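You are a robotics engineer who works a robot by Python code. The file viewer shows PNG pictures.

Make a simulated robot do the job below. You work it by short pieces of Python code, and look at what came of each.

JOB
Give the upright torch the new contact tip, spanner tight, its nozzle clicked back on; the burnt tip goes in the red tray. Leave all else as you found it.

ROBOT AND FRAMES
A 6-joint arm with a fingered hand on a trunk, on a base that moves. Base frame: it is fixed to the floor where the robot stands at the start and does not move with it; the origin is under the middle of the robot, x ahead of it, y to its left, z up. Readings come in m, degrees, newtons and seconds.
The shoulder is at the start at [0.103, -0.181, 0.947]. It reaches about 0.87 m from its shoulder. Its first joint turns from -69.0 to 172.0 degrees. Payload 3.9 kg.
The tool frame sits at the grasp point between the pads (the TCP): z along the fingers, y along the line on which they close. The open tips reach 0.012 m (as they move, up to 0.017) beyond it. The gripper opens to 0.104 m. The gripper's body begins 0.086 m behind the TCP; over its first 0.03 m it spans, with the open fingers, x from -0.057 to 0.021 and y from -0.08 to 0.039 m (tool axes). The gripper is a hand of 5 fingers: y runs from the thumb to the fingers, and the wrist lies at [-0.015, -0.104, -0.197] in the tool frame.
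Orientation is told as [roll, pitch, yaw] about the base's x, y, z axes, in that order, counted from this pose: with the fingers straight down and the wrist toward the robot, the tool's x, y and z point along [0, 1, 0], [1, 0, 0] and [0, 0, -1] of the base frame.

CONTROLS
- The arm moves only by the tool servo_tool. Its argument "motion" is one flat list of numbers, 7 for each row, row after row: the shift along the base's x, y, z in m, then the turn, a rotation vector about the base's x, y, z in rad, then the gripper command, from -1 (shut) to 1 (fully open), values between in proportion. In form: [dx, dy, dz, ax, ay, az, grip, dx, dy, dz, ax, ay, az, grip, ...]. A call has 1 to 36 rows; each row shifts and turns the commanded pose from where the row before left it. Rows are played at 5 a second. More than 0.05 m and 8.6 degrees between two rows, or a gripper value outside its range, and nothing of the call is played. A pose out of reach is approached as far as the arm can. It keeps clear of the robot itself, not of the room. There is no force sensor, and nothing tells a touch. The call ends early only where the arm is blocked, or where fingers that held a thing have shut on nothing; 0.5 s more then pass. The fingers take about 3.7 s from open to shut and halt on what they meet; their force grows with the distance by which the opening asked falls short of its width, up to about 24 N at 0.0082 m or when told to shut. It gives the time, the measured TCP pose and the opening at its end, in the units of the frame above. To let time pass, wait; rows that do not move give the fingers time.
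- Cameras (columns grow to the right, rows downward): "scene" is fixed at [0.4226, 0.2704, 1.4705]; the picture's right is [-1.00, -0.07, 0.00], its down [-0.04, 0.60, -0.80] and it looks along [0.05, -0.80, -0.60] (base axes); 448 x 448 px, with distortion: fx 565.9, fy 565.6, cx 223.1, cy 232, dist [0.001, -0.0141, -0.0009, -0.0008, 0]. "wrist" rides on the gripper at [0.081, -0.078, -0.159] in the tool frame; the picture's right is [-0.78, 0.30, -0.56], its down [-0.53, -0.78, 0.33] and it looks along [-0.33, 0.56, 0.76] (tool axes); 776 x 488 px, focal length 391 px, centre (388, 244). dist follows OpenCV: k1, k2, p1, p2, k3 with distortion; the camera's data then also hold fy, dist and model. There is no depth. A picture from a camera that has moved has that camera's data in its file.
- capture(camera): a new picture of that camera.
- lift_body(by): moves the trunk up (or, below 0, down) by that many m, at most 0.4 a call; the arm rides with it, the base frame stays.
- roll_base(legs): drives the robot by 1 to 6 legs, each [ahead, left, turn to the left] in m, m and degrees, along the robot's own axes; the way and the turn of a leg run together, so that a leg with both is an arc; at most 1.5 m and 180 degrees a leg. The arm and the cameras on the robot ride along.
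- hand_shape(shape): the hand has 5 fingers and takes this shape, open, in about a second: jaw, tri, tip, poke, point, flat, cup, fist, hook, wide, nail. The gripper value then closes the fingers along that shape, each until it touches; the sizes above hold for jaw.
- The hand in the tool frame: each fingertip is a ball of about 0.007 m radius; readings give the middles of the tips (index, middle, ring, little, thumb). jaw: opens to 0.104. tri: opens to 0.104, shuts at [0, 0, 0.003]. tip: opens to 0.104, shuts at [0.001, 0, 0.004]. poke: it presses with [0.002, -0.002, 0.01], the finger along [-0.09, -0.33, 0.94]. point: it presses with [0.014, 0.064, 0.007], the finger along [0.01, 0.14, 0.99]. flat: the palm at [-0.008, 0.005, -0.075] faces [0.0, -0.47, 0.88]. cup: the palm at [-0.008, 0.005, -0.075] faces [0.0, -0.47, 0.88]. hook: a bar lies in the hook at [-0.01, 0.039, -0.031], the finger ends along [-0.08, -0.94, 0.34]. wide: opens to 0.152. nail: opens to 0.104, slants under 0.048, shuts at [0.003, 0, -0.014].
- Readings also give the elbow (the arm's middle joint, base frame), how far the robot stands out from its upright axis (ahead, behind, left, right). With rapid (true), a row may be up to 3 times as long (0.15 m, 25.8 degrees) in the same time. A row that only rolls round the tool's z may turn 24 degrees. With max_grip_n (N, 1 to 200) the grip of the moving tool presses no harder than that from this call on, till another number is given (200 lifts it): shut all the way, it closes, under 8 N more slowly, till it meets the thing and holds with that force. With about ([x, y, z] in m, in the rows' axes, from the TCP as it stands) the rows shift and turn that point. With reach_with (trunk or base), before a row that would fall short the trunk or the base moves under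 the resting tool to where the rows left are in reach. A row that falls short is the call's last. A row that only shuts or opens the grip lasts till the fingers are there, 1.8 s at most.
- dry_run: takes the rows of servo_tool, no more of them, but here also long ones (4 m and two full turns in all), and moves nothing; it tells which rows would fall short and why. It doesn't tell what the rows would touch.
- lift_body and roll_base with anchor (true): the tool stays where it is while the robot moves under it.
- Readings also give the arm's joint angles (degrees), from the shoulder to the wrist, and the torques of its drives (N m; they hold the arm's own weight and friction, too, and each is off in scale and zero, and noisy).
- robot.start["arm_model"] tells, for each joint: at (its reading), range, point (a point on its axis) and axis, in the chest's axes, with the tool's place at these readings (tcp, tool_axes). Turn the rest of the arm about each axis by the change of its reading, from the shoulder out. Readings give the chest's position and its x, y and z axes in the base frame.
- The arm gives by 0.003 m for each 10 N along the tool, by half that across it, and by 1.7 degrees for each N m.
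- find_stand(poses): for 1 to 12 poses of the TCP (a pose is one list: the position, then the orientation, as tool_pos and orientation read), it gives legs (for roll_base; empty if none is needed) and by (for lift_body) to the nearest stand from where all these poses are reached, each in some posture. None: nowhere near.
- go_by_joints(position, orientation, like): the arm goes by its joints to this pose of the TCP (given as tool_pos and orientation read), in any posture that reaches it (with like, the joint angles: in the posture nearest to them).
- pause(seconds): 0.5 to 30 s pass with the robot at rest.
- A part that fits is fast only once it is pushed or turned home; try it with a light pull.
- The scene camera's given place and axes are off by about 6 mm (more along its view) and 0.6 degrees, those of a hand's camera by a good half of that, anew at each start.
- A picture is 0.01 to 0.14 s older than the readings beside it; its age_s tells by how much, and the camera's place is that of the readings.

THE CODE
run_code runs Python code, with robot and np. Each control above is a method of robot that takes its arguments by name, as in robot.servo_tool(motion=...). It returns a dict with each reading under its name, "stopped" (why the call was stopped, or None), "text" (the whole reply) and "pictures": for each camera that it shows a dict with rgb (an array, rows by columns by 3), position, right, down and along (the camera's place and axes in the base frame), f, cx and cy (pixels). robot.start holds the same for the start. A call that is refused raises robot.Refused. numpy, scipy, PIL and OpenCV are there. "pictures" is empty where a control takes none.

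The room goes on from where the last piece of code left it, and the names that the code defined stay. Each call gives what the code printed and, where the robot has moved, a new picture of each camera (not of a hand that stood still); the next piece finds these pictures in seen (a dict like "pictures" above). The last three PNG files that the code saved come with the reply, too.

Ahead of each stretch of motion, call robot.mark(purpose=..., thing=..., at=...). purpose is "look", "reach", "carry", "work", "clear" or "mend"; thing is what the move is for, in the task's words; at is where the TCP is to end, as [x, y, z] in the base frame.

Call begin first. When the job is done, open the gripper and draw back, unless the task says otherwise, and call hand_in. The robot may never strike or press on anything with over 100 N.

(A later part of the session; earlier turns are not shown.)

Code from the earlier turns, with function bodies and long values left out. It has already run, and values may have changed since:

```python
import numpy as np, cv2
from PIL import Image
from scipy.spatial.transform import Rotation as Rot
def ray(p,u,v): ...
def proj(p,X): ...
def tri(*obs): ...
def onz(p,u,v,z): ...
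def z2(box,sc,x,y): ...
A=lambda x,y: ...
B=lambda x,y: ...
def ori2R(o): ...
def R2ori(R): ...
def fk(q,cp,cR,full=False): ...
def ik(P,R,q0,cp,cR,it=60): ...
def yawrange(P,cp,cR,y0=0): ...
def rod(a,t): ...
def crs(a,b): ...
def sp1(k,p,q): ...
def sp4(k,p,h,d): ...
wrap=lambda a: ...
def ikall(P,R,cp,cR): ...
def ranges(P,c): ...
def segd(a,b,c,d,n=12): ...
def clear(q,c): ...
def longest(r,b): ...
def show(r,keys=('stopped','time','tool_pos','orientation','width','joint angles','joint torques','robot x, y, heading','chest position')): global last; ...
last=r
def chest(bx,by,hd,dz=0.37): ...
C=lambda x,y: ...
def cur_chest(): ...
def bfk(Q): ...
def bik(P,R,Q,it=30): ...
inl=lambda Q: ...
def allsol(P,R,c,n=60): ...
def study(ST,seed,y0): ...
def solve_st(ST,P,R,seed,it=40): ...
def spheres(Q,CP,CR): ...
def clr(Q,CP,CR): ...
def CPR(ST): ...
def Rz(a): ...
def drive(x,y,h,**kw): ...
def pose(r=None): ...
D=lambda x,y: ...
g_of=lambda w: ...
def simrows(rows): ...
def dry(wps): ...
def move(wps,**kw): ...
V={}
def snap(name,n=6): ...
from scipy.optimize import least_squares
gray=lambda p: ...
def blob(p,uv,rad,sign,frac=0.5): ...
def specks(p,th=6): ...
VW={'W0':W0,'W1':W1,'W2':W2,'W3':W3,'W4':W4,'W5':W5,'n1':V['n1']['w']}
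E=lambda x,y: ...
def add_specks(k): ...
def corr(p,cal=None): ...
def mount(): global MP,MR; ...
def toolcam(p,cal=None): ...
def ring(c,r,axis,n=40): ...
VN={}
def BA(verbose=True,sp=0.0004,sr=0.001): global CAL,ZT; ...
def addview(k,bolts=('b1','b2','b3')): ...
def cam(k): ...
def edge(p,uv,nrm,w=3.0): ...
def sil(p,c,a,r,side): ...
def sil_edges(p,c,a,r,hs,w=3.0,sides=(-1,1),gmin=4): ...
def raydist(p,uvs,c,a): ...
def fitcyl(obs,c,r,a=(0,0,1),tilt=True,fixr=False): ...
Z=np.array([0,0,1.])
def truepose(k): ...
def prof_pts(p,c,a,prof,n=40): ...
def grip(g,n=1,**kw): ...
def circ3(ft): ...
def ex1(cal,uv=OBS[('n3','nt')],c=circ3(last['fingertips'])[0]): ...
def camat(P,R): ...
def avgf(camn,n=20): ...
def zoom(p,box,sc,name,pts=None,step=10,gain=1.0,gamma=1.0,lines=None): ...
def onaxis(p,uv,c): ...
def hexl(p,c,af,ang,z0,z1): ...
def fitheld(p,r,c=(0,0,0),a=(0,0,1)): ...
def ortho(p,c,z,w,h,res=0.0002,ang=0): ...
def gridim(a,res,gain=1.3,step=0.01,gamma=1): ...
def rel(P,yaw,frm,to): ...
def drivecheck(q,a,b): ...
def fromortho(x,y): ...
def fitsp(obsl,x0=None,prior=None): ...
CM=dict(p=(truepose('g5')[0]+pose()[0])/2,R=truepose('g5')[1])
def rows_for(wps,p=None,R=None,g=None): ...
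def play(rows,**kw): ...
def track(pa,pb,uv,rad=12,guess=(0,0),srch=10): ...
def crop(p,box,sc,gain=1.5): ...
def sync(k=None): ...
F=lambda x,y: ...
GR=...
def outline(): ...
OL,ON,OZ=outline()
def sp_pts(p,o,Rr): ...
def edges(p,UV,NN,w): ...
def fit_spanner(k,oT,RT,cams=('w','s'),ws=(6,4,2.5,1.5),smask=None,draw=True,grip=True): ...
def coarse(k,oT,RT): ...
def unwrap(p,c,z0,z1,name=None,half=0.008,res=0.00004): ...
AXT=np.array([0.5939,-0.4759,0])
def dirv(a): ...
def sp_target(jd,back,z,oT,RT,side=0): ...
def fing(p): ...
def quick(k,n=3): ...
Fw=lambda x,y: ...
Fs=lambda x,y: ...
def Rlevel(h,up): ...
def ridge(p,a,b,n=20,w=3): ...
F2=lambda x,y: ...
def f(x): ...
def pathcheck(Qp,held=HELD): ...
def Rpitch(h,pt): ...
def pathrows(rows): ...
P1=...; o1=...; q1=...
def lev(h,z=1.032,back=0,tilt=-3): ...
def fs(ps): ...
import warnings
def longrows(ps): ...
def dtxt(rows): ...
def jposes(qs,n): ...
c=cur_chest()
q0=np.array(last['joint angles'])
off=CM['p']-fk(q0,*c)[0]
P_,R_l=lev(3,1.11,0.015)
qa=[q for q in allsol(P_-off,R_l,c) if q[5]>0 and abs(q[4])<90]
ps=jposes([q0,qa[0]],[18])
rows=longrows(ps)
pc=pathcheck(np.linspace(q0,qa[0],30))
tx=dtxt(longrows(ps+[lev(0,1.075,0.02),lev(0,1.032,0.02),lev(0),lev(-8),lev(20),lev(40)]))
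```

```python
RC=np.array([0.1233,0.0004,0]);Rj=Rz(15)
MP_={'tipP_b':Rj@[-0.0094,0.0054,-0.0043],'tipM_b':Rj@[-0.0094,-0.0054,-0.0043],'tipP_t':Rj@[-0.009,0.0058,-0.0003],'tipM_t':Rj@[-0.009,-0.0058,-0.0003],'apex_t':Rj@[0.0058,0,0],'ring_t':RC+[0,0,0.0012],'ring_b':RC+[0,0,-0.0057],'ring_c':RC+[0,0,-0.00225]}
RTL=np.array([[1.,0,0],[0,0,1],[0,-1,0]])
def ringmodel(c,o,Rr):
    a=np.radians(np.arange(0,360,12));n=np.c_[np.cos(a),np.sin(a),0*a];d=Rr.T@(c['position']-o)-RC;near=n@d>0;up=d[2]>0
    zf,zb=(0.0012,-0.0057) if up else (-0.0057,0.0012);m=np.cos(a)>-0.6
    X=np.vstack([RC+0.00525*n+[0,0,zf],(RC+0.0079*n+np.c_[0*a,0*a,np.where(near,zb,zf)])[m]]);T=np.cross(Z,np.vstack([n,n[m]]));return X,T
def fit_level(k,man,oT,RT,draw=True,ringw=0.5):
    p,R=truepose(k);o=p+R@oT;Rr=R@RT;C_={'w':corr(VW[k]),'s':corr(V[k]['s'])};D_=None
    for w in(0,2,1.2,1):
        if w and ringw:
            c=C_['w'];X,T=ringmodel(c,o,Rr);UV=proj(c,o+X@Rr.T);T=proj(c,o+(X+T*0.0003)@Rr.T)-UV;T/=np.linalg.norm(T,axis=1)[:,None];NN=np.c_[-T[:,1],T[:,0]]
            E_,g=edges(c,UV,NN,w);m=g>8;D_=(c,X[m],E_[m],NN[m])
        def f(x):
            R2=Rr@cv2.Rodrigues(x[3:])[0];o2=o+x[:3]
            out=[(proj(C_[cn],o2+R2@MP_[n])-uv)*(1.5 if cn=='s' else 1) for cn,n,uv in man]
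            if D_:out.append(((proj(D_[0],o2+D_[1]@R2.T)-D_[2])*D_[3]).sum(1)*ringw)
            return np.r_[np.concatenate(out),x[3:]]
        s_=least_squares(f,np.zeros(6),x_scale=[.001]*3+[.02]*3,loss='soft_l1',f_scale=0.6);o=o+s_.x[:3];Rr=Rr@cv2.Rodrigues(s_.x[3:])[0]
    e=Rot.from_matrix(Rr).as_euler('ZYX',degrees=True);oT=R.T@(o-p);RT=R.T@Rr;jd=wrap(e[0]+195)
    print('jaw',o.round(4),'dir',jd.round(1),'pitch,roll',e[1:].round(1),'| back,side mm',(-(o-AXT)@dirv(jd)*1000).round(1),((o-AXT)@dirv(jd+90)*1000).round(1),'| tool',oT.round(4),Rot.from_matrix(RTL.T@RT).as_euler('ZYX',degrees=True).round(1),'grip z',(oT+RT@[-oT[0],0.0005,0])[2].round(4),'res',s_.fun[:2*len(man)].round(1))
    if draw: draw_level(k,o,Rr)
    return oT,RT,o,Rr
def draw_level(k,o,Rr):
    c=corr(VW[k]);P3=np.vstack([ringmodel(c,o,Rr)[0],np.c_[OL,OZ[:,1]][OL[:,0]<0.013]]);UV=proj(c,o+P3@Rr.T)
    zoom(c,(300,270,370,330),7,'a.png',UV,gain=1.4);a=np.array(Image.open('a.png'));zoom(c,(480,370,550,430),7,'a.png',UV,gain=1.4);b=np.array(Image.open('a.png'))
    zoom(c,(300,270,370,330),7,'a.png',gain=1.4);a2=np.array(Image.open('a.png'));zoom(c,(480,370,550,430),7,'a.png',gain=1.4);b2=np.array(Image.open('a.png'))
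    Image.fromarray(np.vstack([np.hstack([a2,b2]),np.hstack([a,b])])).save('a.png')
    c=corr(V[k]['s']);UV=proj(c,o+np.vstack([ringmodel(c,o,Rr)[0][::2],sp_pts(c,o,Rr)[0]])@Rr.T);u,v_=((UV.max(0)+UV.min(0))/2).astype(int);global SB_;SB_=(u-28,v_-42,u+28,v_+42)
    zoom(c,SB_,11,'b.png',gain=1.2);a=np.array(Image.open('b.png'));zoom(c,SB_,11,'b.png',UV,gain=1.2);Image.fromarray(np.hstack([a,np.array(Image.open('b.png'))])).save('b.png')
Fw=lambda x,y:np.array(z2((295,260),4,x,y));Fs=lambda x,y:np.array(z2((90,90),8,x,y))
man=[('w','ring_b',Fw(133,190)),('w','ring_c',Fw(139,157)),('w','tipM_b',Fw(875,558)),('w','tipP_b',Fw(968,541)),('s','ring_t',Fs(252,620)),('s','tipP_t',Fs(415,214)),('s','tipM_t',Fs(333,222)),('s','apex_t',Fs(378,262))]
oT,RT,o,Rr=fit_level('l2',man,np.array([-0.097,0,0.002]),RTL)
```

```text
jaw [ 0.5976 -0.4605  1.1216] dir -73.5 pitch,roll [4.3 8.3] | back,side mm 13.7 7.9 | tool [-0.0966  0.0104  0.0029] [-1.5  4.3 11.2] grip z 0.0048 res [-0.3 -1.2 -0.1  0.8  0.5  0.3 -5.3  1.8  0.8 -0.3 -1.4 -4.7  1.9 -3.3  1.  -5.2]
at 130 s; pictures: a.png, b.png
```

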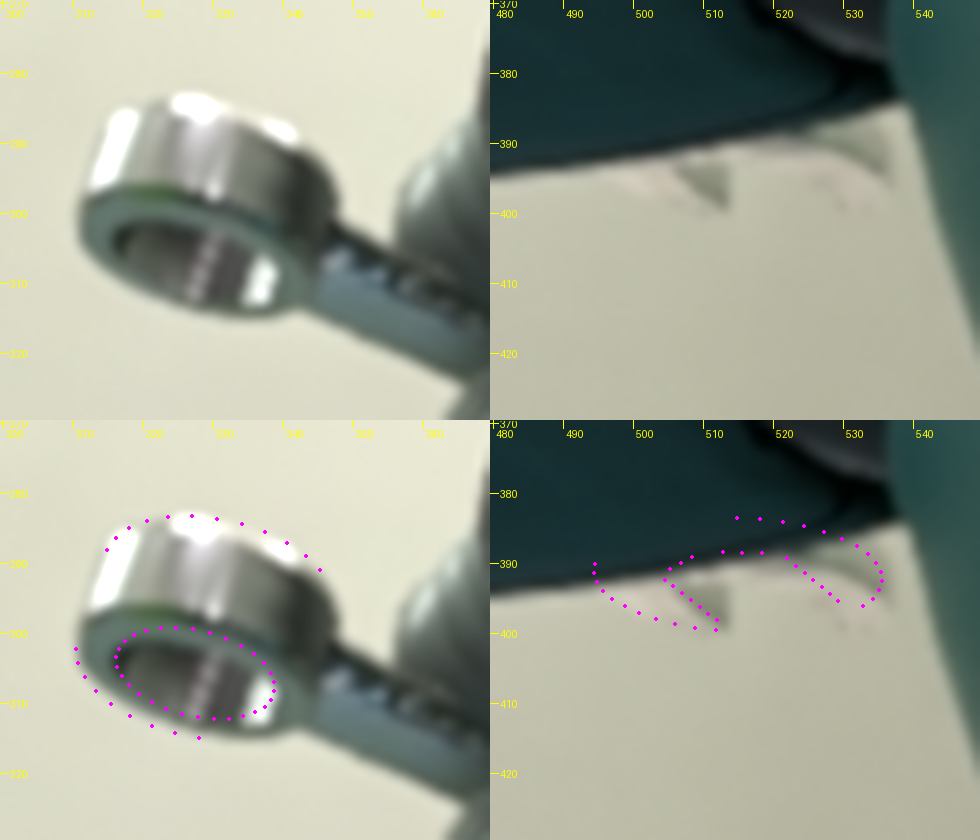

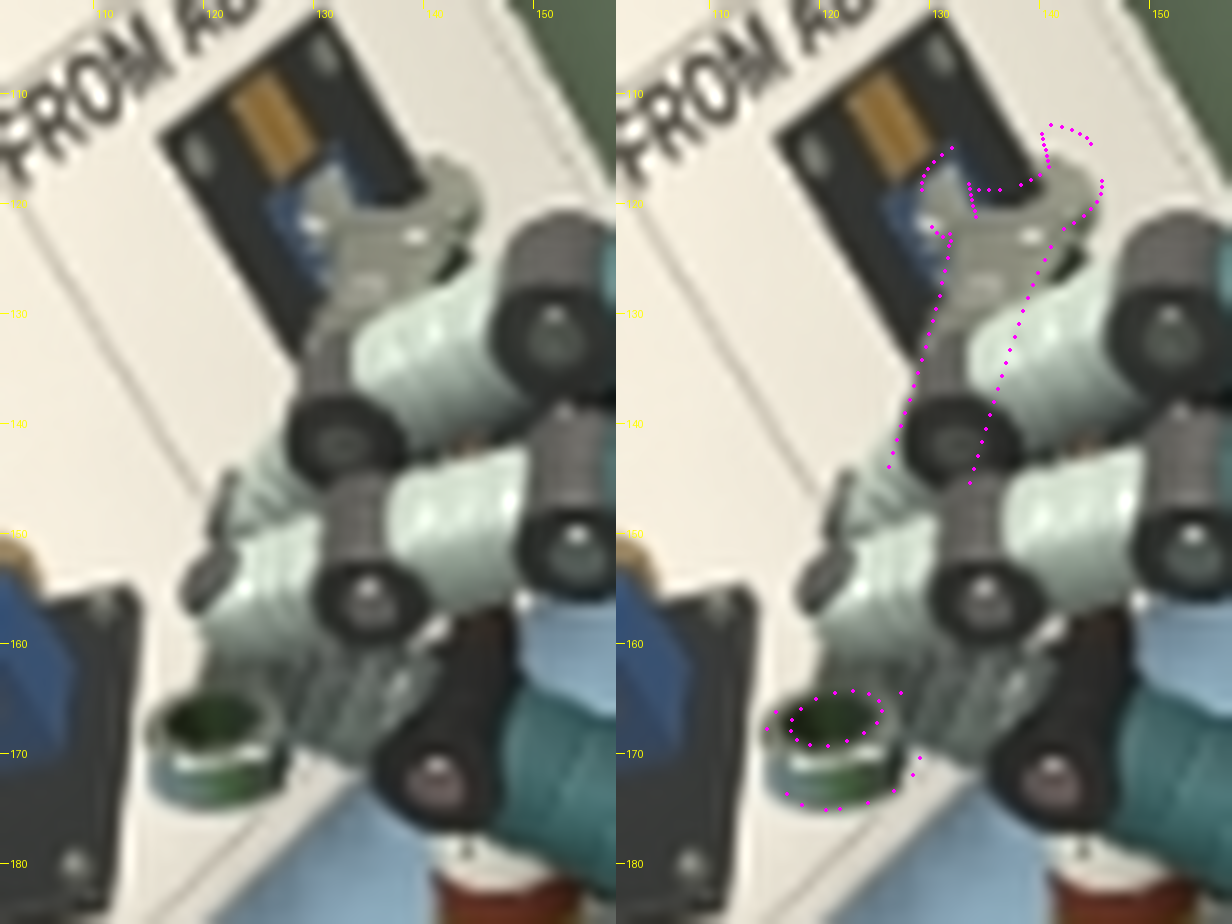

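```python
RB=Rot.from_euler('y',15,degrees=True).as_matrix();RC=np.array([0.1233,0.0004,-0.0042])
MP_.update(ring_t=RC+RB@[0,0,0.0035],ring_b=RC+RB@[0,0,-0.0035],ring_c=RC)
def ringmodel(c,o,Rr):
    a=np.radians(np.arange(0,360,12));n=np.c_[np.cos(a),np.sin(a),0*a];d=RB.T@(Rr.T@(c['position']-o)-RC);near=n@d>0;up=d[2]>0
    zf,zb=(0.0035,-0.0035) if up else (-0.0035,0.0035);m=np.cos(a)>-0.6
    X=np.vstack([0.00525*n+[0,0,zf],(0.0079*n+np.c_[0*a,0*a,np.where(near,zb,zf)])[m]]);T=np.cross(Z,np.vstack([n,n[m]]));return RC+X@RB.T,T@RB.T
Fa=lambda x,y:np.array(z2((480,370),7,x-490,y))
man=[('w','ring_b',Fw(133,190)),('w','ring_c',Fw(139,157)),('w','tipM_b',Fa(727,211)),('w','tipP_t',Fa(890,182)),('s','ring_t',Fs(252,620)),('s','tipP_t',Fs(412,214)),('s','tipM_t',Fs(335,222)),('s','apex_t',Fs(385,255))]
oT,RT,o,Rr=fit_level('l2',man,np.array([-0.097,0,0.002]),RTL)
```

```text
jaw [ 0.5969 -0.4608  1.1191] dir -73.9 pitch,roll [ 2.  -7.1] | back,side mm 13.7 7.1 | tool [-0.0968  0.008   0.002 ] [-2.   2.  -4.1] grip z 0.0049 res [-0.2 -0.6 -0.6  0.3 -0.2  1.  -4.9  0.3  0.4 -0.4  0.3 -1.2  2.3 -2.8  0.7 -1.4]
at 130 s; pictures: a.png, b.png
```

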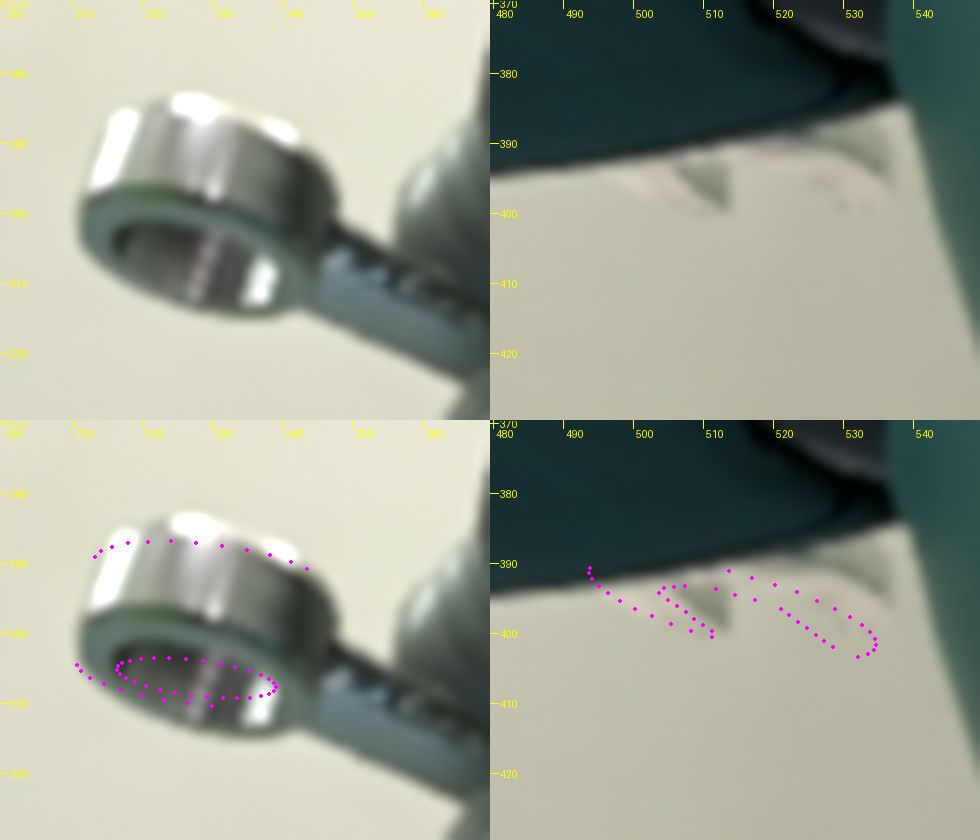

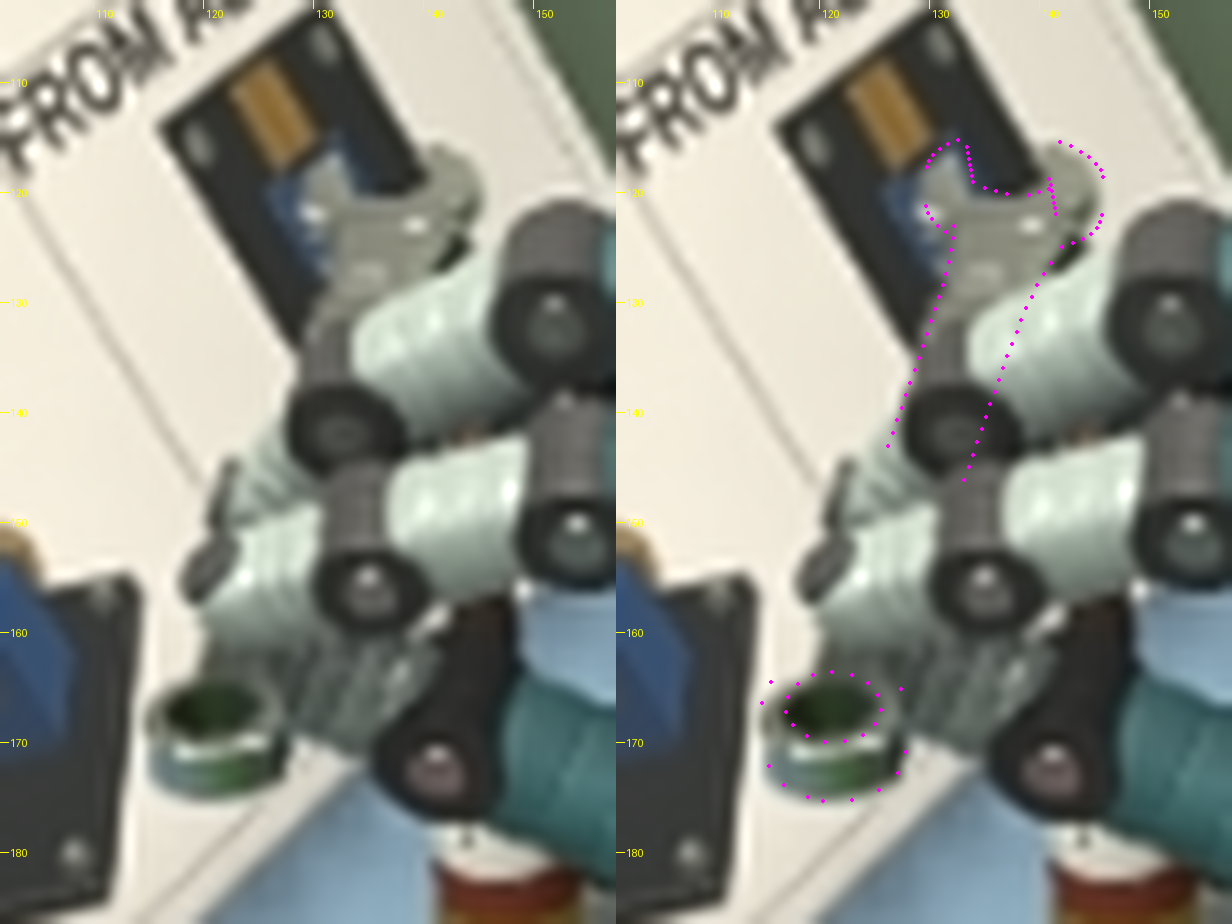

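```python
import inspect
snap('l3',16)
Image.fromarray(np.clip(V['l3']['w']['rgb'],0,255).astype(np.uint8)).resize((1552,976),Image.LANCZOS).save('a.png')
Image.fromarray(np.clip(V['l3']['s']['rgb'],0,255).astype(np.uint8)).resize((1120,1120),Image.LANCZOS).save('b.png')
print(MP_); print(RTL); print(RB,RC)
print(OL.round(4).tolist()[:80])
print(last['text'])
```

```text
{'tipP_b': array([-0.01047733,  0.0027831 , -0.0043    ]), 'tipM_b': array([-0.00768208, -0.0076489 , -0.0043    ]), 'tipP_t': array([-0.01019448,  0.003273  , -0.0003    ]), 'tipM_t': array([-0.00719218, -0.00793174, -0.0003    ]), 'apex_t': array([0.00560237, 0.00150115, 0.        ]), 'ring_t': array([ 0.12420587,  0.0004    , -0.00081926]), 'ring_b': array([ 0.12239413,  0.0004    , -0.00758074]), 'ring_c': array([ 0.1233,  0.0004, -0.0042])}
[[ 1.  0.  0.]
 [ 0.  0.  1.]
 [ 0. -1.  0.]]
[[ 0.96592583  0.          0.25881905]
 [ 0.          1.          0.        ]
 [-0.25881905  0.          0.96592583]] [ 0.1233  0.0004 -0.0042]
[[0.0086, 0.0077], [0.0073, 0.0089], [0.0059, 0.0099], [0.0043, 0.0107], [0.0026, 0.0112], [0.0009, 0.0114], [-0.0009, 0.0113], [-0.0026, 0.011], [-0.0043, 0.0104], [-0.0058, 0.0096], [-0.0072, 0.0085], [-0.0084, 0.0072], [-0.0094, 0.0058], [-0.0102, 0.0042], [-0.0069, -0.0084], [-0.0055, -0.0094], [-0.0039, -0.0102], [-0.0022, -0.0107], [-0.0005, -0.011], [0.0013, -0.011], [0.003, -0.0107], [0.0047, -0.0101], [0.0062, -0.0093], [0.0076, -0.0083], [0.0089, -0.007], [-0.0054, -0.007], [-0.0039, -0.0066], [-0.0025, -0.0062], [-0.001, -0.0058], [0.0004, -0.0054], [0.0019, -0.005], [0.0033, -0.0047], [0.0045, -0.0029], [0.0049, -0.0015], [0.0052, 0.0], [0.014, -0.0053], [0.017, -0.0049], [0.02, -0.0045], [0.023, -0.0044], [0.026, -0.0042], [0.029, -0.004], [0.032, -0.004], [0.035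, -0.0039], [0.038, -0.0038], [0.041, -0.0038], [0.044, -0.0038], [0.047, -0.0038], [0.05, -0.0038], [0.053, -0.0037], [0.056, -0.0037], [0.059, -0.0037], [0.062, -0.0037], [0.065, -0.0037], [0.068, -0.0037], [-0.0081, 0.0034], [-0.0067, 0.0037], [-0.0052, 0.0041], [-0.0038, 0.0045], [-0.0024, 0.0049], [-0.0009, 0.0053], [0.0005, 0.0057], [0.0025, 0.0048], [0.0035, 0.0037], [0.0046, 0.0026], [0.014, 0.0071], [0.017, 0.0067], [0.02, 0.0063], [0.023, 0.0062], [0.026, 0.006], [0.029, 0.0058], [0.032, 0.0058], [0.035, 0.0057], [0.038, 0.0056], [0.041, 0.0056], [0.044, 0.0056], [0.047, 0.0056], [0.05, 0.0056], [0.053, 0.0055], [0.056, 0.0055], [0.059, 0.0055]]
time: 129.6
tool_pos: [0.588, -0.365, 1.1119]
orientation: [-179.1, -87.0, -177.8]
width: 0.0001
shape: tri
fingertips: [[0.0072, 0.0042, 0.0037], [-0.0093, 0.0048, 0.0034], [-0.0251, -0.0031, -0.0656], [-0.037, -0.0058, -0.0695], [-0.0014, -0.009, 0.0035]]
joint angles: [-6.0, 6.6, 0.0, 97.6, 5.9, 38.4, 0.7]
joint torques: [6.91, 2.67, -0.07, 8.18, -0.88, 0.85, -0.08]
elbow: [0.0911, -0.3356, 1.0179]
joints allow a turn about the tool's z of: [20.0, -190.0]
trunk travel left (down, up): [-0.452, 0.005]
robot x, y, heading: [0.0828, -0.1194, 1.7]
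stands out: [0.516, 0.324, 0.284, 0.327]
chest position: [0.0492, -0.1224, 1.3476]
chest axes: [[0.9995, 0.0318, -0.0003], [-0.0318, 0.9995, 0.0023], [0.0003, -0.0023, 1.0]]
at 130 s; pictures: a.png, b.png
```

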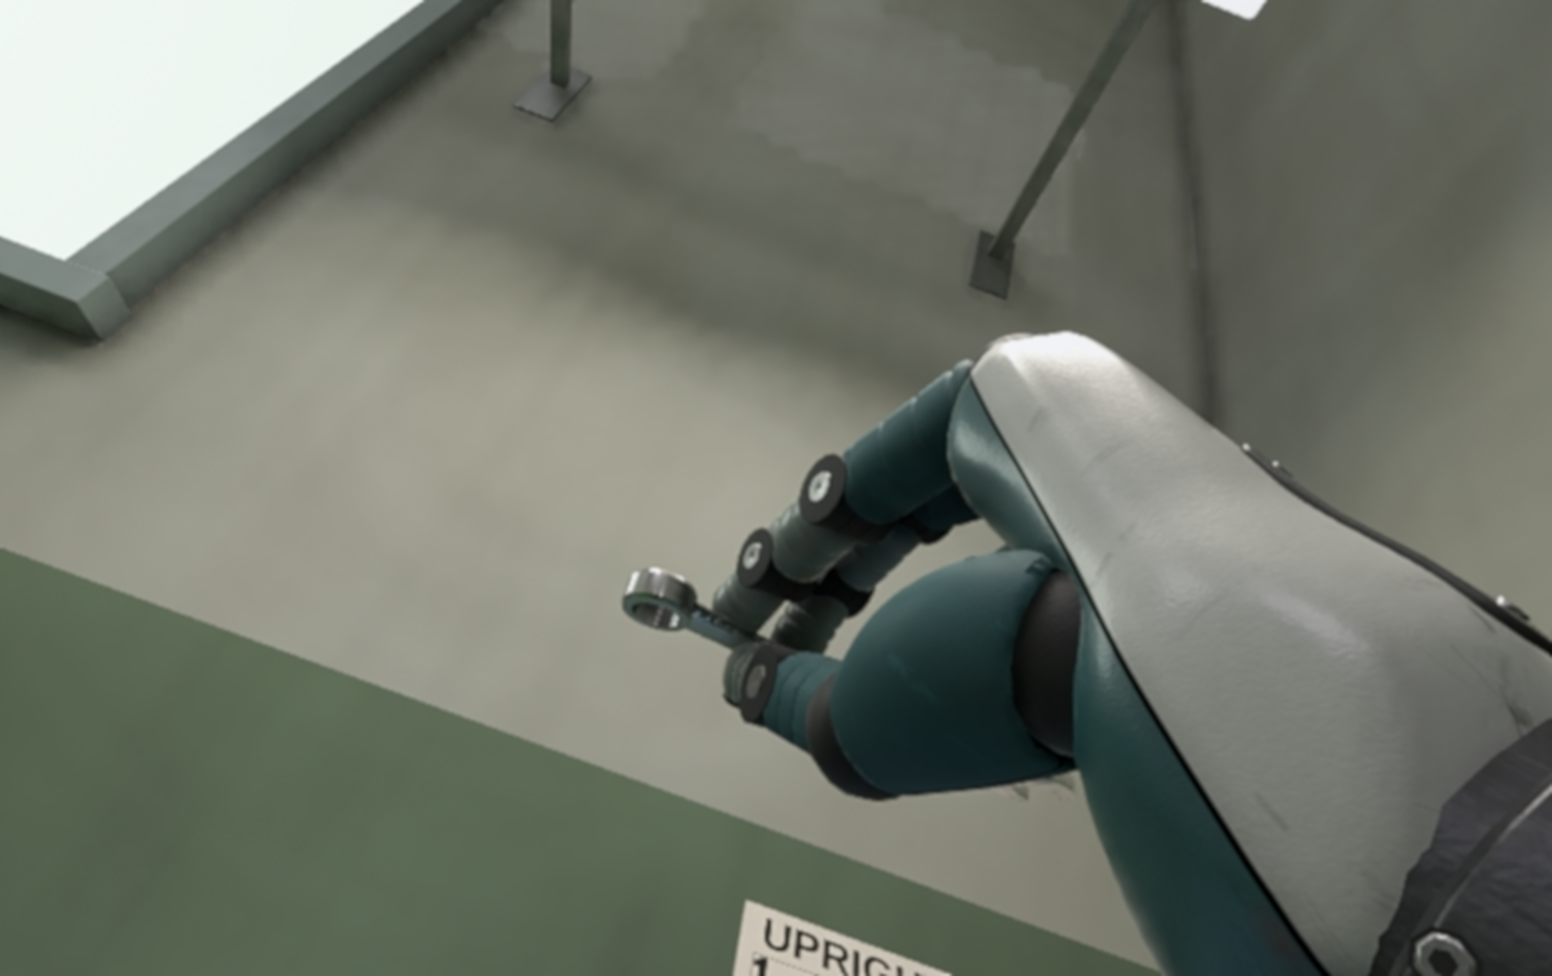

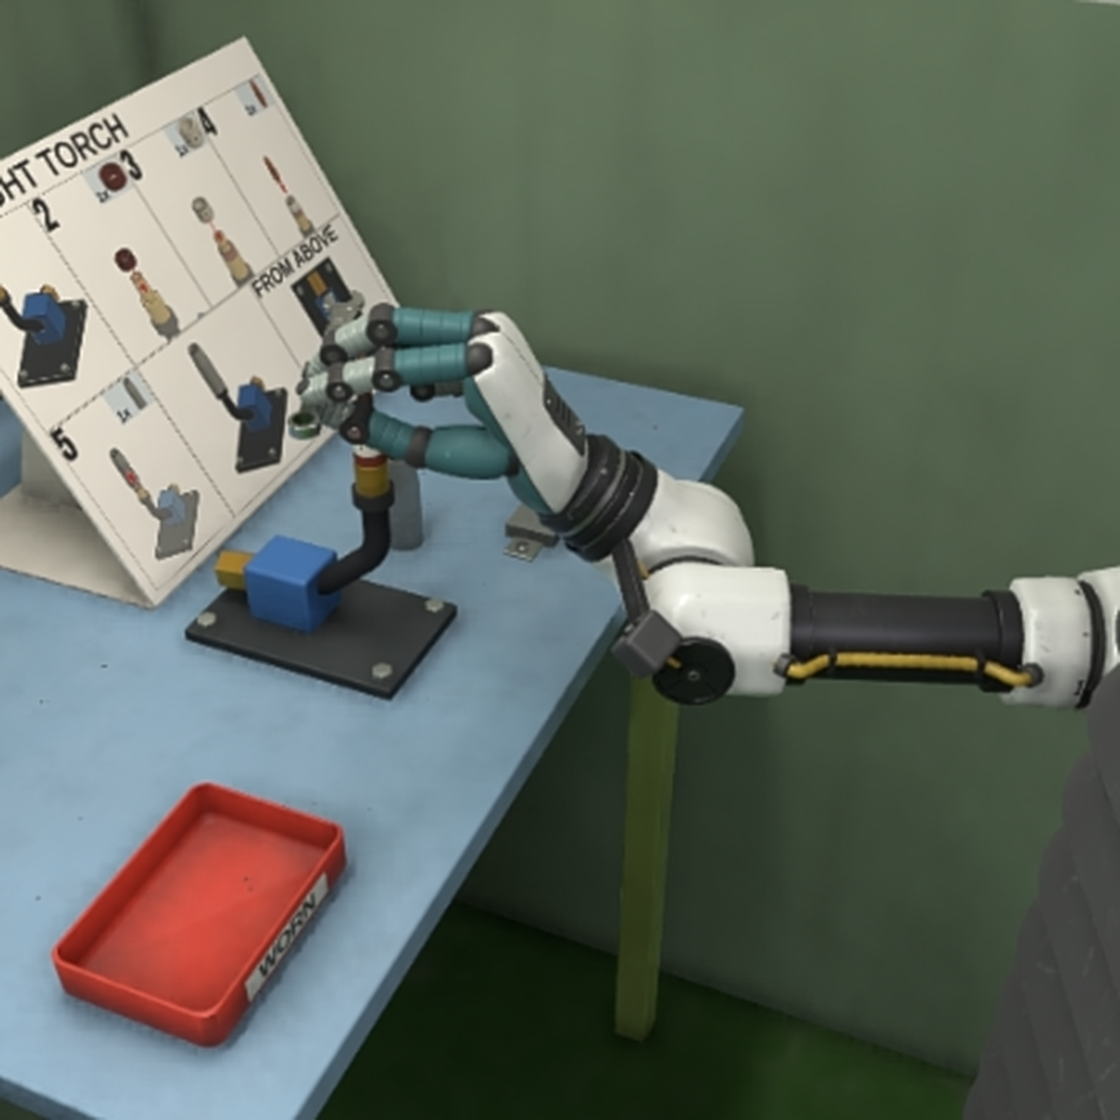

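```python
VW['l3']=V['l3']['w'];VN['l3']=VN.get('l2',np.zeros(6))
c=corr(VW['l3']);s=corr(V['l3']['s'])
zoom(c,(300,272,400,342),14,'a.png',gain=1.6,gamma=0.9,step=5)
zoom(c,(490,378,550,412),22,'b.png',gain=1.5,step=5)
zoom(s,(105,108,160,182),16,'c.png',gain=1.2,step=5)
print(c['position'],s['position'],truepose('l3'))
```

```text
[ 0.4330198  -0.29407529  1.02951559] [0.42897944 0.25909008 1.47315305] (array([ 0.58985908, -0.36420574,  1.11096613]), array([[-0.05606904, -0.05171852,  0.99703993],
       [ 0.9984893 , -0.00176657,  0.05601878],
       [-0.00112597,  0.99858003,  0.05175421]]))
at 130 s; pictures: a.png, b.png, c.png
```

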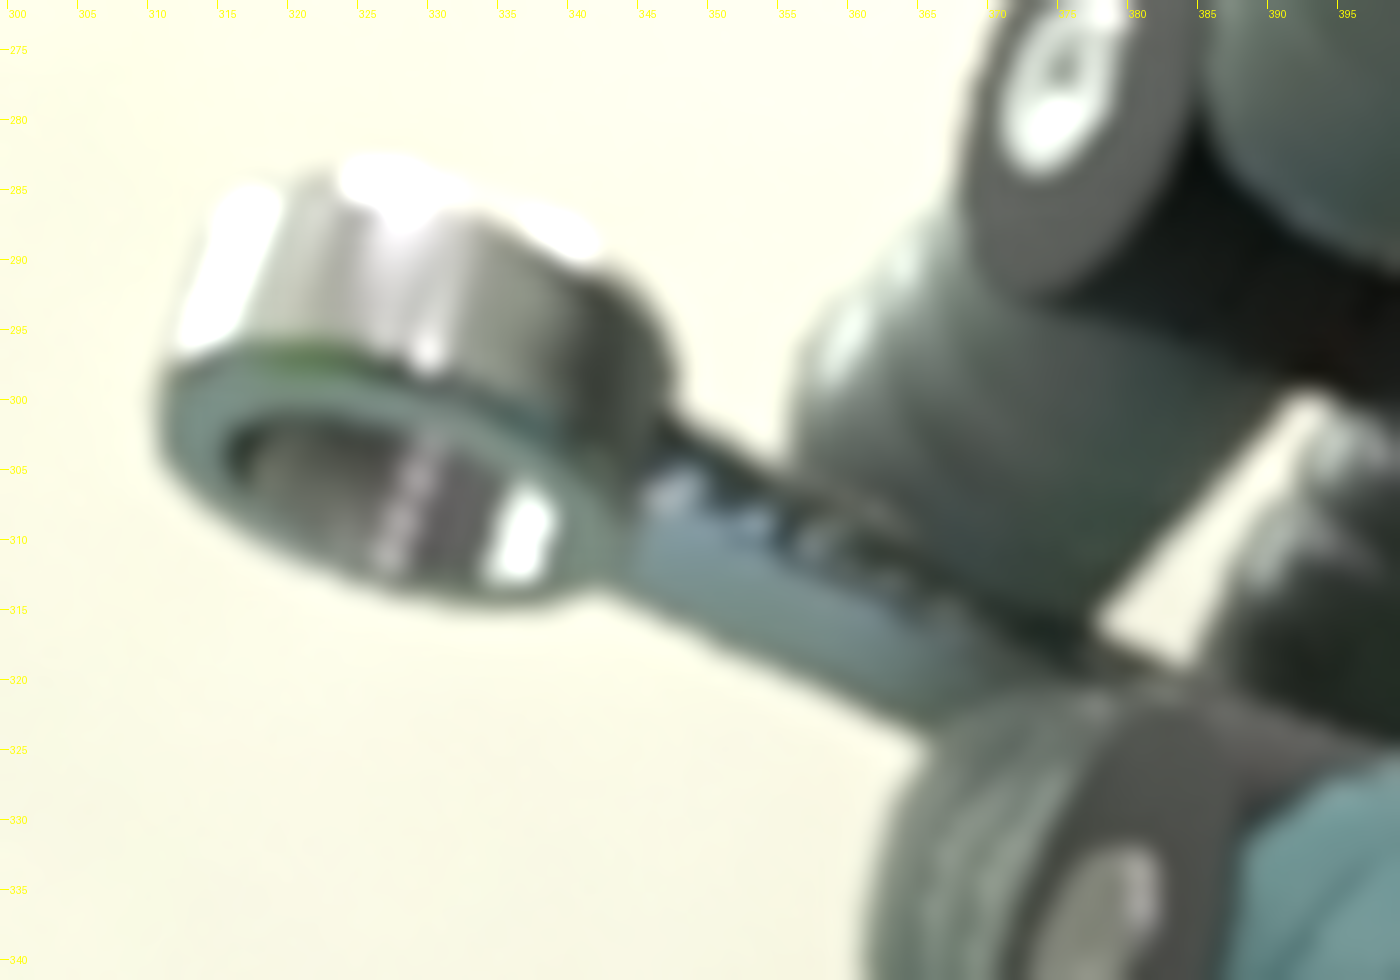

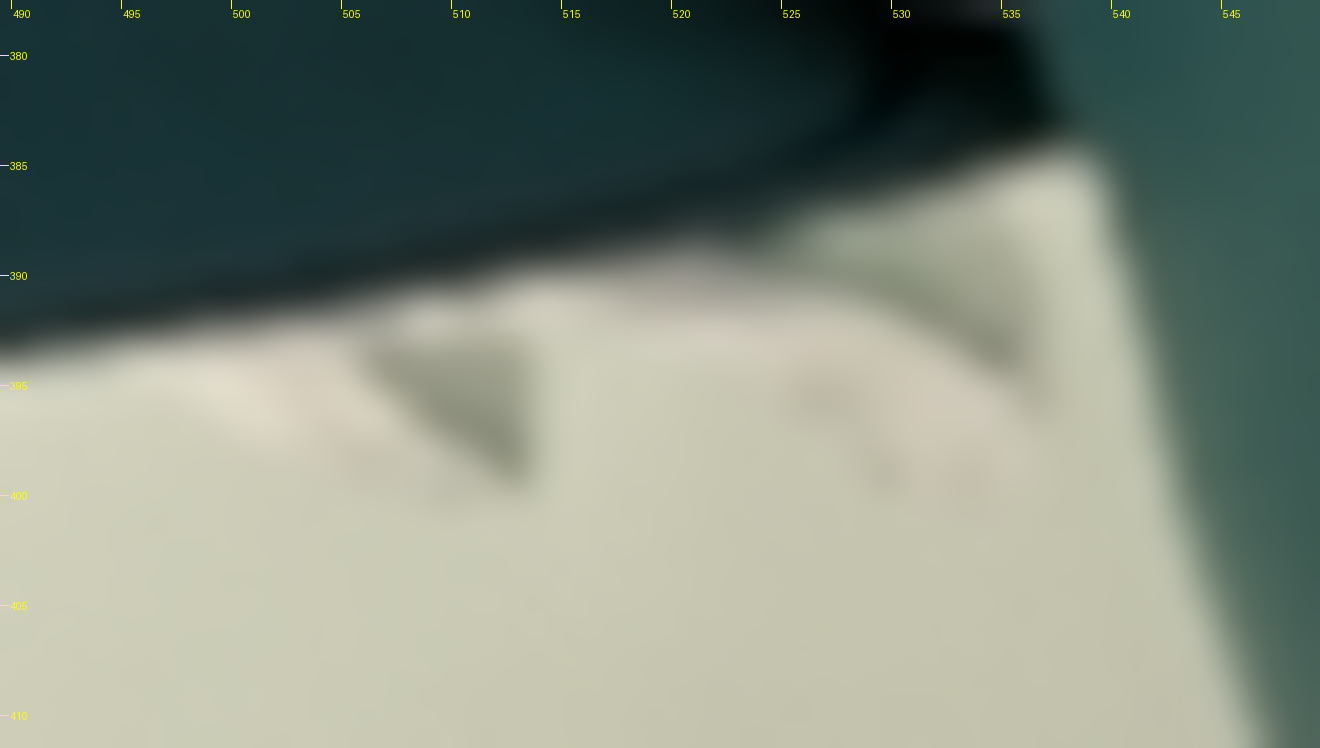

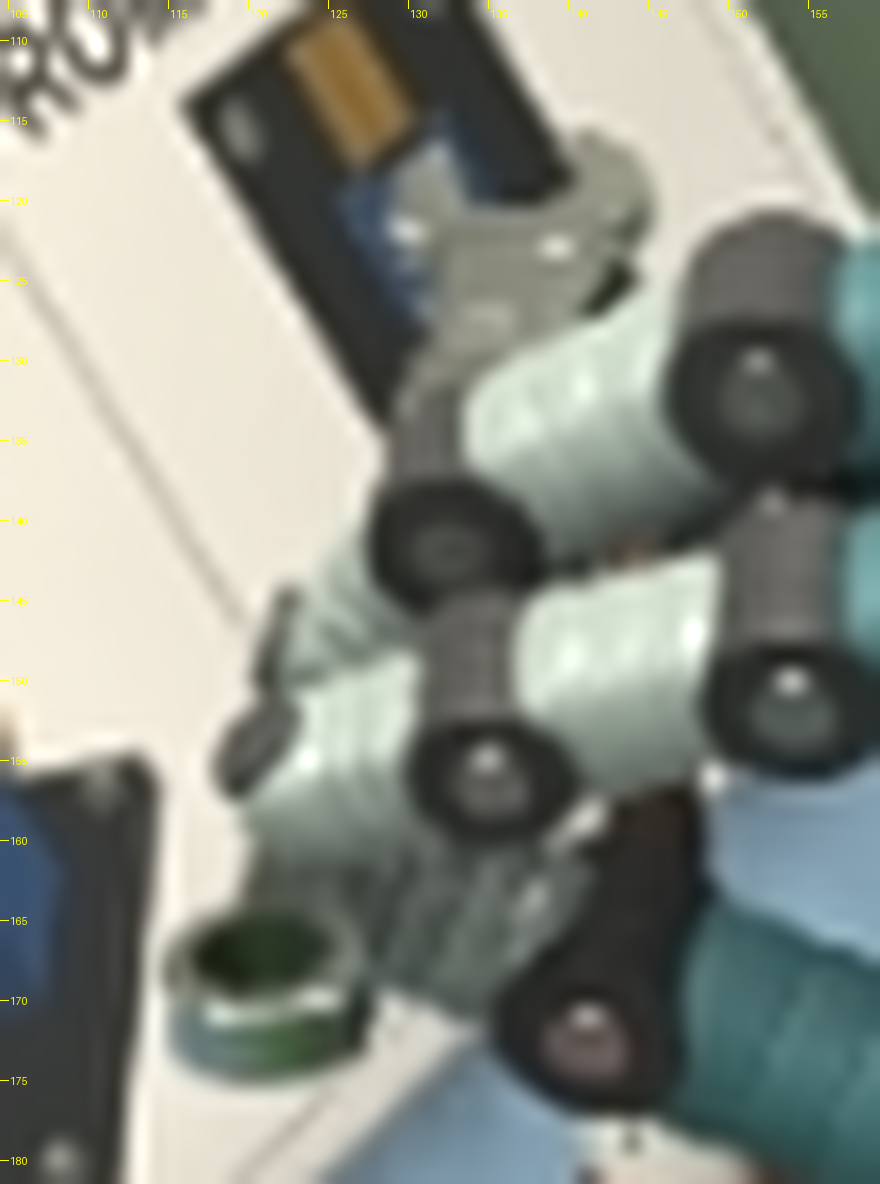

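```python
print(tri((c,513.5,399.7),(s,131.7,118.6)), tri((c,530.5,399.8),(s,139.8,118.4)))
print(tri((c,329.3,300.3),(s,121,169.4)))
# ring alone
def fit_ring(c,X0,n0,ri=0.00525,ro=0.0079,hh=0.0035,verbose=True):
    X=np.array(X0,float);n=np.array(n0,float)
    a=np.radians(np.arange(0,360,10))
    def pts(X,n,ri,ro,hh):
        n=n/np.linalg.norm(n);e1=np.cross(n,[1,0,0]);e1/=np.linalg.norm(e1);e2=np.cross(n,e1)
        r=np.outer(np.cos(a),e1)+np.outer(np.sin(a),e2);t=np.cross(n,r)
        near=np.sin(a-np.radians(-15))>0;m=np.cos(a)>-0.6
        return np.vstack([X-hh*n+ri*r,(X+np.where(near,hh,-hh)[:,None]*n+ro*r)[m]]),np.vstack([t,t[m]])
    x=np.r_[X,n[:2],ri,hh]
    for w in (2.5,1.5,1):
        P,T=pts(x[:3],np.r_[x[3:5],1],x[5],ro,x[6]);UV=proj(c,P);T=proj(c,P+T*3e-4)-UV;T/=np.linalg.norm(T,axis=1)[:,None];NN=np.c_[-T[:,1],T[:,0]]
        E,g=edges(c,UV,NN,w);m=g>6
        f=lambda x:np.r_[((proj(c,pts(x[:3],np.r_[x[3:5],1],x[5],ro,x[6])[0])-E)*NN).sum(1)[m],(x[:3]-X)*300]
        s_=least_squares(f,x,x_scale=[.001]*3+[.02]*2+[.001]*2,loss='soft_l1',f_scale=.4);x=s_.x
    print(x[:3].round(4),'tilt x,y deg',np.degrees(np.arctan(x[3:5])).round(1),x[5:].round(4),np.abs(s_.fun).mean().round(2),m.sum())
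    return proj(c,pts(x[:3],np.r_[x[3:5],1],x[5],ro,x[6])[0])
X0=tri((c,329.3,300.3),(s,121,169.4))[0]
for n0 in ([0,0,1],[0.1,0,1],[-0.1,0,1],[0,.15,1]):UV=fit_ring(c,X0,n0)
zoom(c,(300,272,370,332),14,'a.png',UV,gain=1.3,step=5)
```

```text
(array([ 0.606 , -0.4679,  1.116 ]), [np.float64(0.0014), np.float64(0.0014)]) (array([ 0.5949, -0.4699,  1.1156]), [np.float64(0.0012), np.float64(0.0012)])
(array([ 0.5949, -0.3379,  1.11  ]), [np.float64(0.0005), np.float64(0.0005)])
[ 0.5952 -0.3389  1.1101] tilt x,y deg [ 1.2 -2.9] [0.0056 0.0036] 0.32 48
[ 0.5946 -0.339   1.11  ] tilt x,y deg [0.7 0.5] [0.006  0.0035] 0.27 44
[ 0.5947 -0.3389  1.1099] tilt x,y deg [-0.5 -3.3] [0.0057 0.0036] 0.33 46
[ 0.5947 -0.3384  1.1103] tilt x,y deg [-0.5  4.3] [0.0056 0.0034] 0.23 45
at 130 s; pictures: a.png
```

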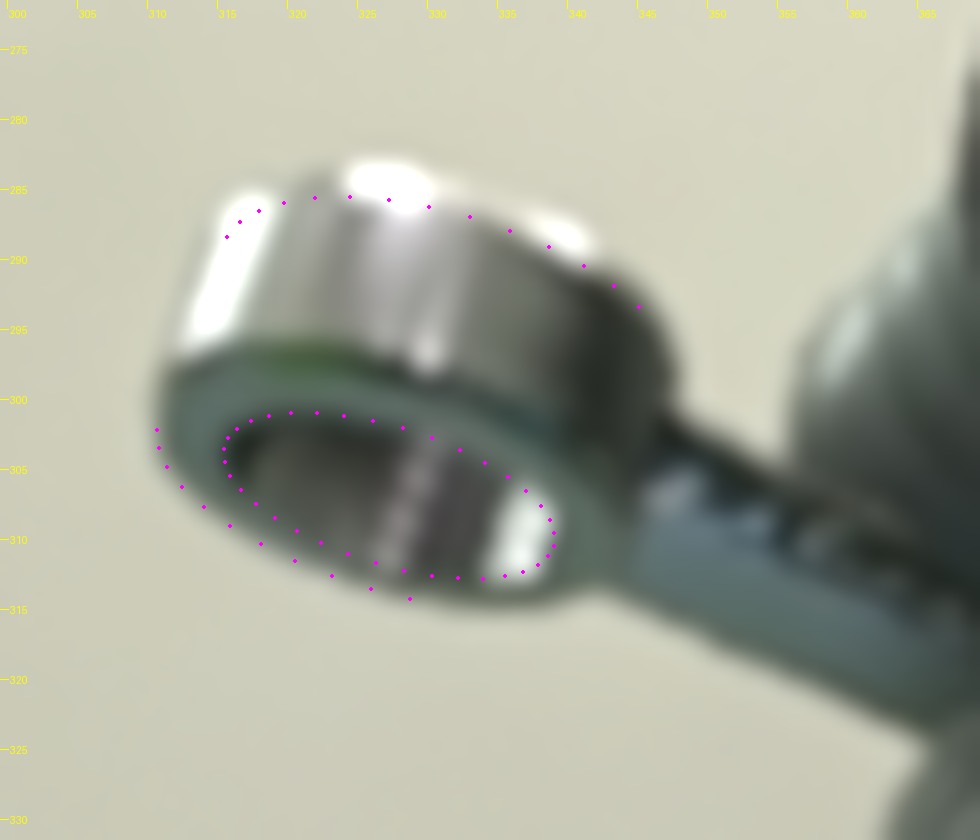

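```python
def onx(p,u,v,x):
    o,d=ray(p,u,v);return (o+d*(x-o[0])/d[0]).round(4)
for uv in[(349,301.7),(354,304.3),(379,317),(384,319.5)]:print('top near',onx(c,*uv,0.5950-0.0045))
for uv in[(345,315),(355,319.7),(364,323.8)]:print('bot far',onx(c,*uv,0.5950+0.0042))
print(onx(c,513.5,399.7,0.606),onx(c,530.5,399.8,0.5949))
RB=np.eye(3);RC=np.array([0.1233,0.0004,-0.0022]);MP_.update(ring_c=RC,ring_t=RC+[0,0,.0035],ring_b=RC-[0,0,.0035])
man=[('w','tipM_b',(513.5,399.7)),('w','tipP_b',(530.5,399.8)),('w','ring_b',(327.2,307)),('s','tipM_t',(131.7,116.0)),('s','tipP_t',(139.8,116.0)),('s','ring_t',(120.8,167.3)),('s','apex_t',(135.8,121))]
oT,RT,o,Rr=fit_level('l3',man,np.array([-0.0968,0.007,0.0025]),RTL.copy())
```

```text
top near [ 0.5905 -0.3461  1.1125]
top near [ 0.5905 -0.3489  1.1126]
top near [ 0.5905 -0.3631  1.1132]
top near [ 0.5905 -0.366   1.1133]
bot far [ 0.5992 -0.3495  1.1098]
bot far [ 0.5992 -0.3552  1.1102]
bot far [ 0.5992 -0.3603  1.1105]
[ 0.606  -0.4695  1.1172] [ 0.5949 -0.4713  1.1167]
jaw [ 0.5984 -0.4609  1.12  ] dir -73.4 pitch,roll [3.9 7.4] | back,side mm 13.1 8.6 | tool [-0.097   0.0088  0.0036] [-1.4  3.9 10.4] grip z 0.0055 res [-0.8  2.5 -0.3  0.1 -0.4  0.8  0.4 -0.2  0.3 -2.9  0.4 -0.5  1.8 -2. ]
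at 130 s; pictures: a.png, b.png
```

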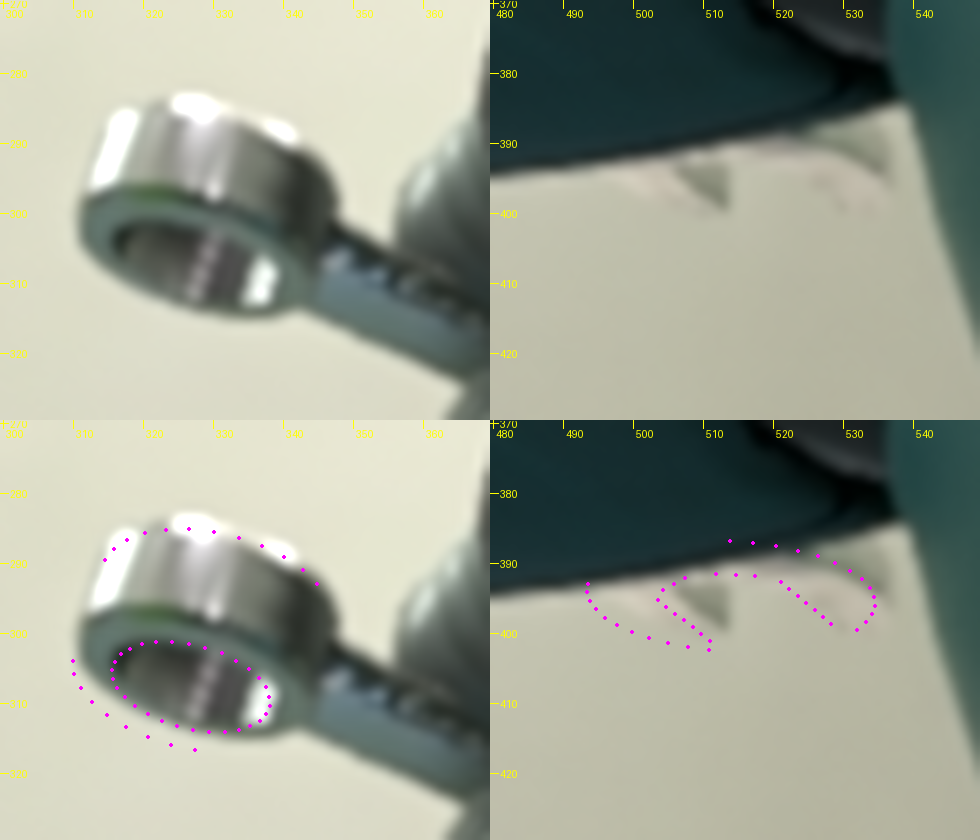

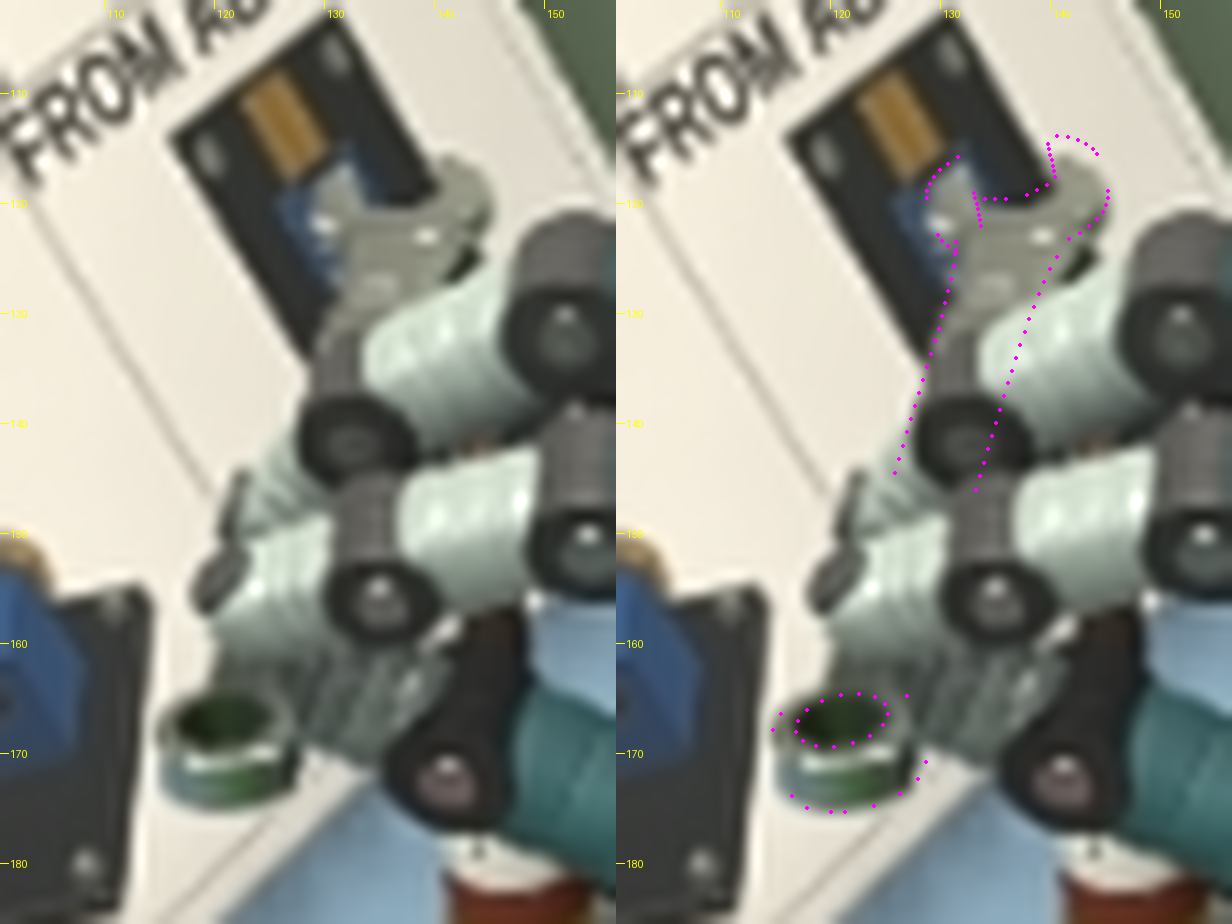

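```python
oT,RT,o,Rr=fit_level('l3',man[:6],oT,RT,draw=False,ringw=0)
def spR(jd,pitch=0,roll=0): return Rot.from_euler('ZYX',[jd-195,pitch,roll],degrees=True).as_matrix()
def sp_pose(jd,z=1.034,back=0,side=0,pitch=0,roll=0):
    R=spR(jd,pitch,roll)@RT.T;U,_,Vt=np.linalg.svd(R);R=U@Vt
    return AXT+[0,0,z]-back*dirv(jd)+side*dirv(jd+90)-R@oT,R
P1,R1=sp_pose(-78,back=0.02);print(P1,R2ori(R1),R1.round(3),CM['p'])
w=[(P1,R1,None,0.02,4)]
dry(w)
```

```text
jaw [ 0.5982 -0.4608  1.1202] dir -73.5 pitch,roll [3.8 5.6] | back,side mm 13.3 8.4 | tool [-0.0969  0.009   0.0033] [-1.5  3.8  8.6] grip z 0.0054 res [-0.7  1.8 -0.1 -0.1 -0.5  0.1  0.6 -0.6  0.6 -2.9  0.5 -0.7]
[ 0.58936539 -0.35902805  1.03066137] [ 157.70156323  -80.59638928 -158.89396026] [[ 0.016 -0.152  0.988]
 [ 0.998 -0.059 -0.025]
 [ 0.062  0.987  0.151]] [ 0.58892954 -0.36460287  1.11143306]
{'n': 5, 'bad': [], 'q': [0.0, 1.0, 0.0, 73.0, 6.0, 62.0, -1.0], 'torch': 0.071, 'card': 0.285, 'block': 0.126, 'newtip': 0.234, 'noz': 0.205, 'wall': 0.355, 'table': 0.041}
every row is in reach
fingertips at the last pose, as now bent (base frame): [[0.592, -0.354, 1.035], [0.591, -0.37, 1.035], [0.523, -0.383, 1.015], [0.519, -0.395, 1.011], [0.592, -0.361, 1.022]]
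at 130 s; pictures: scene, wrist
```

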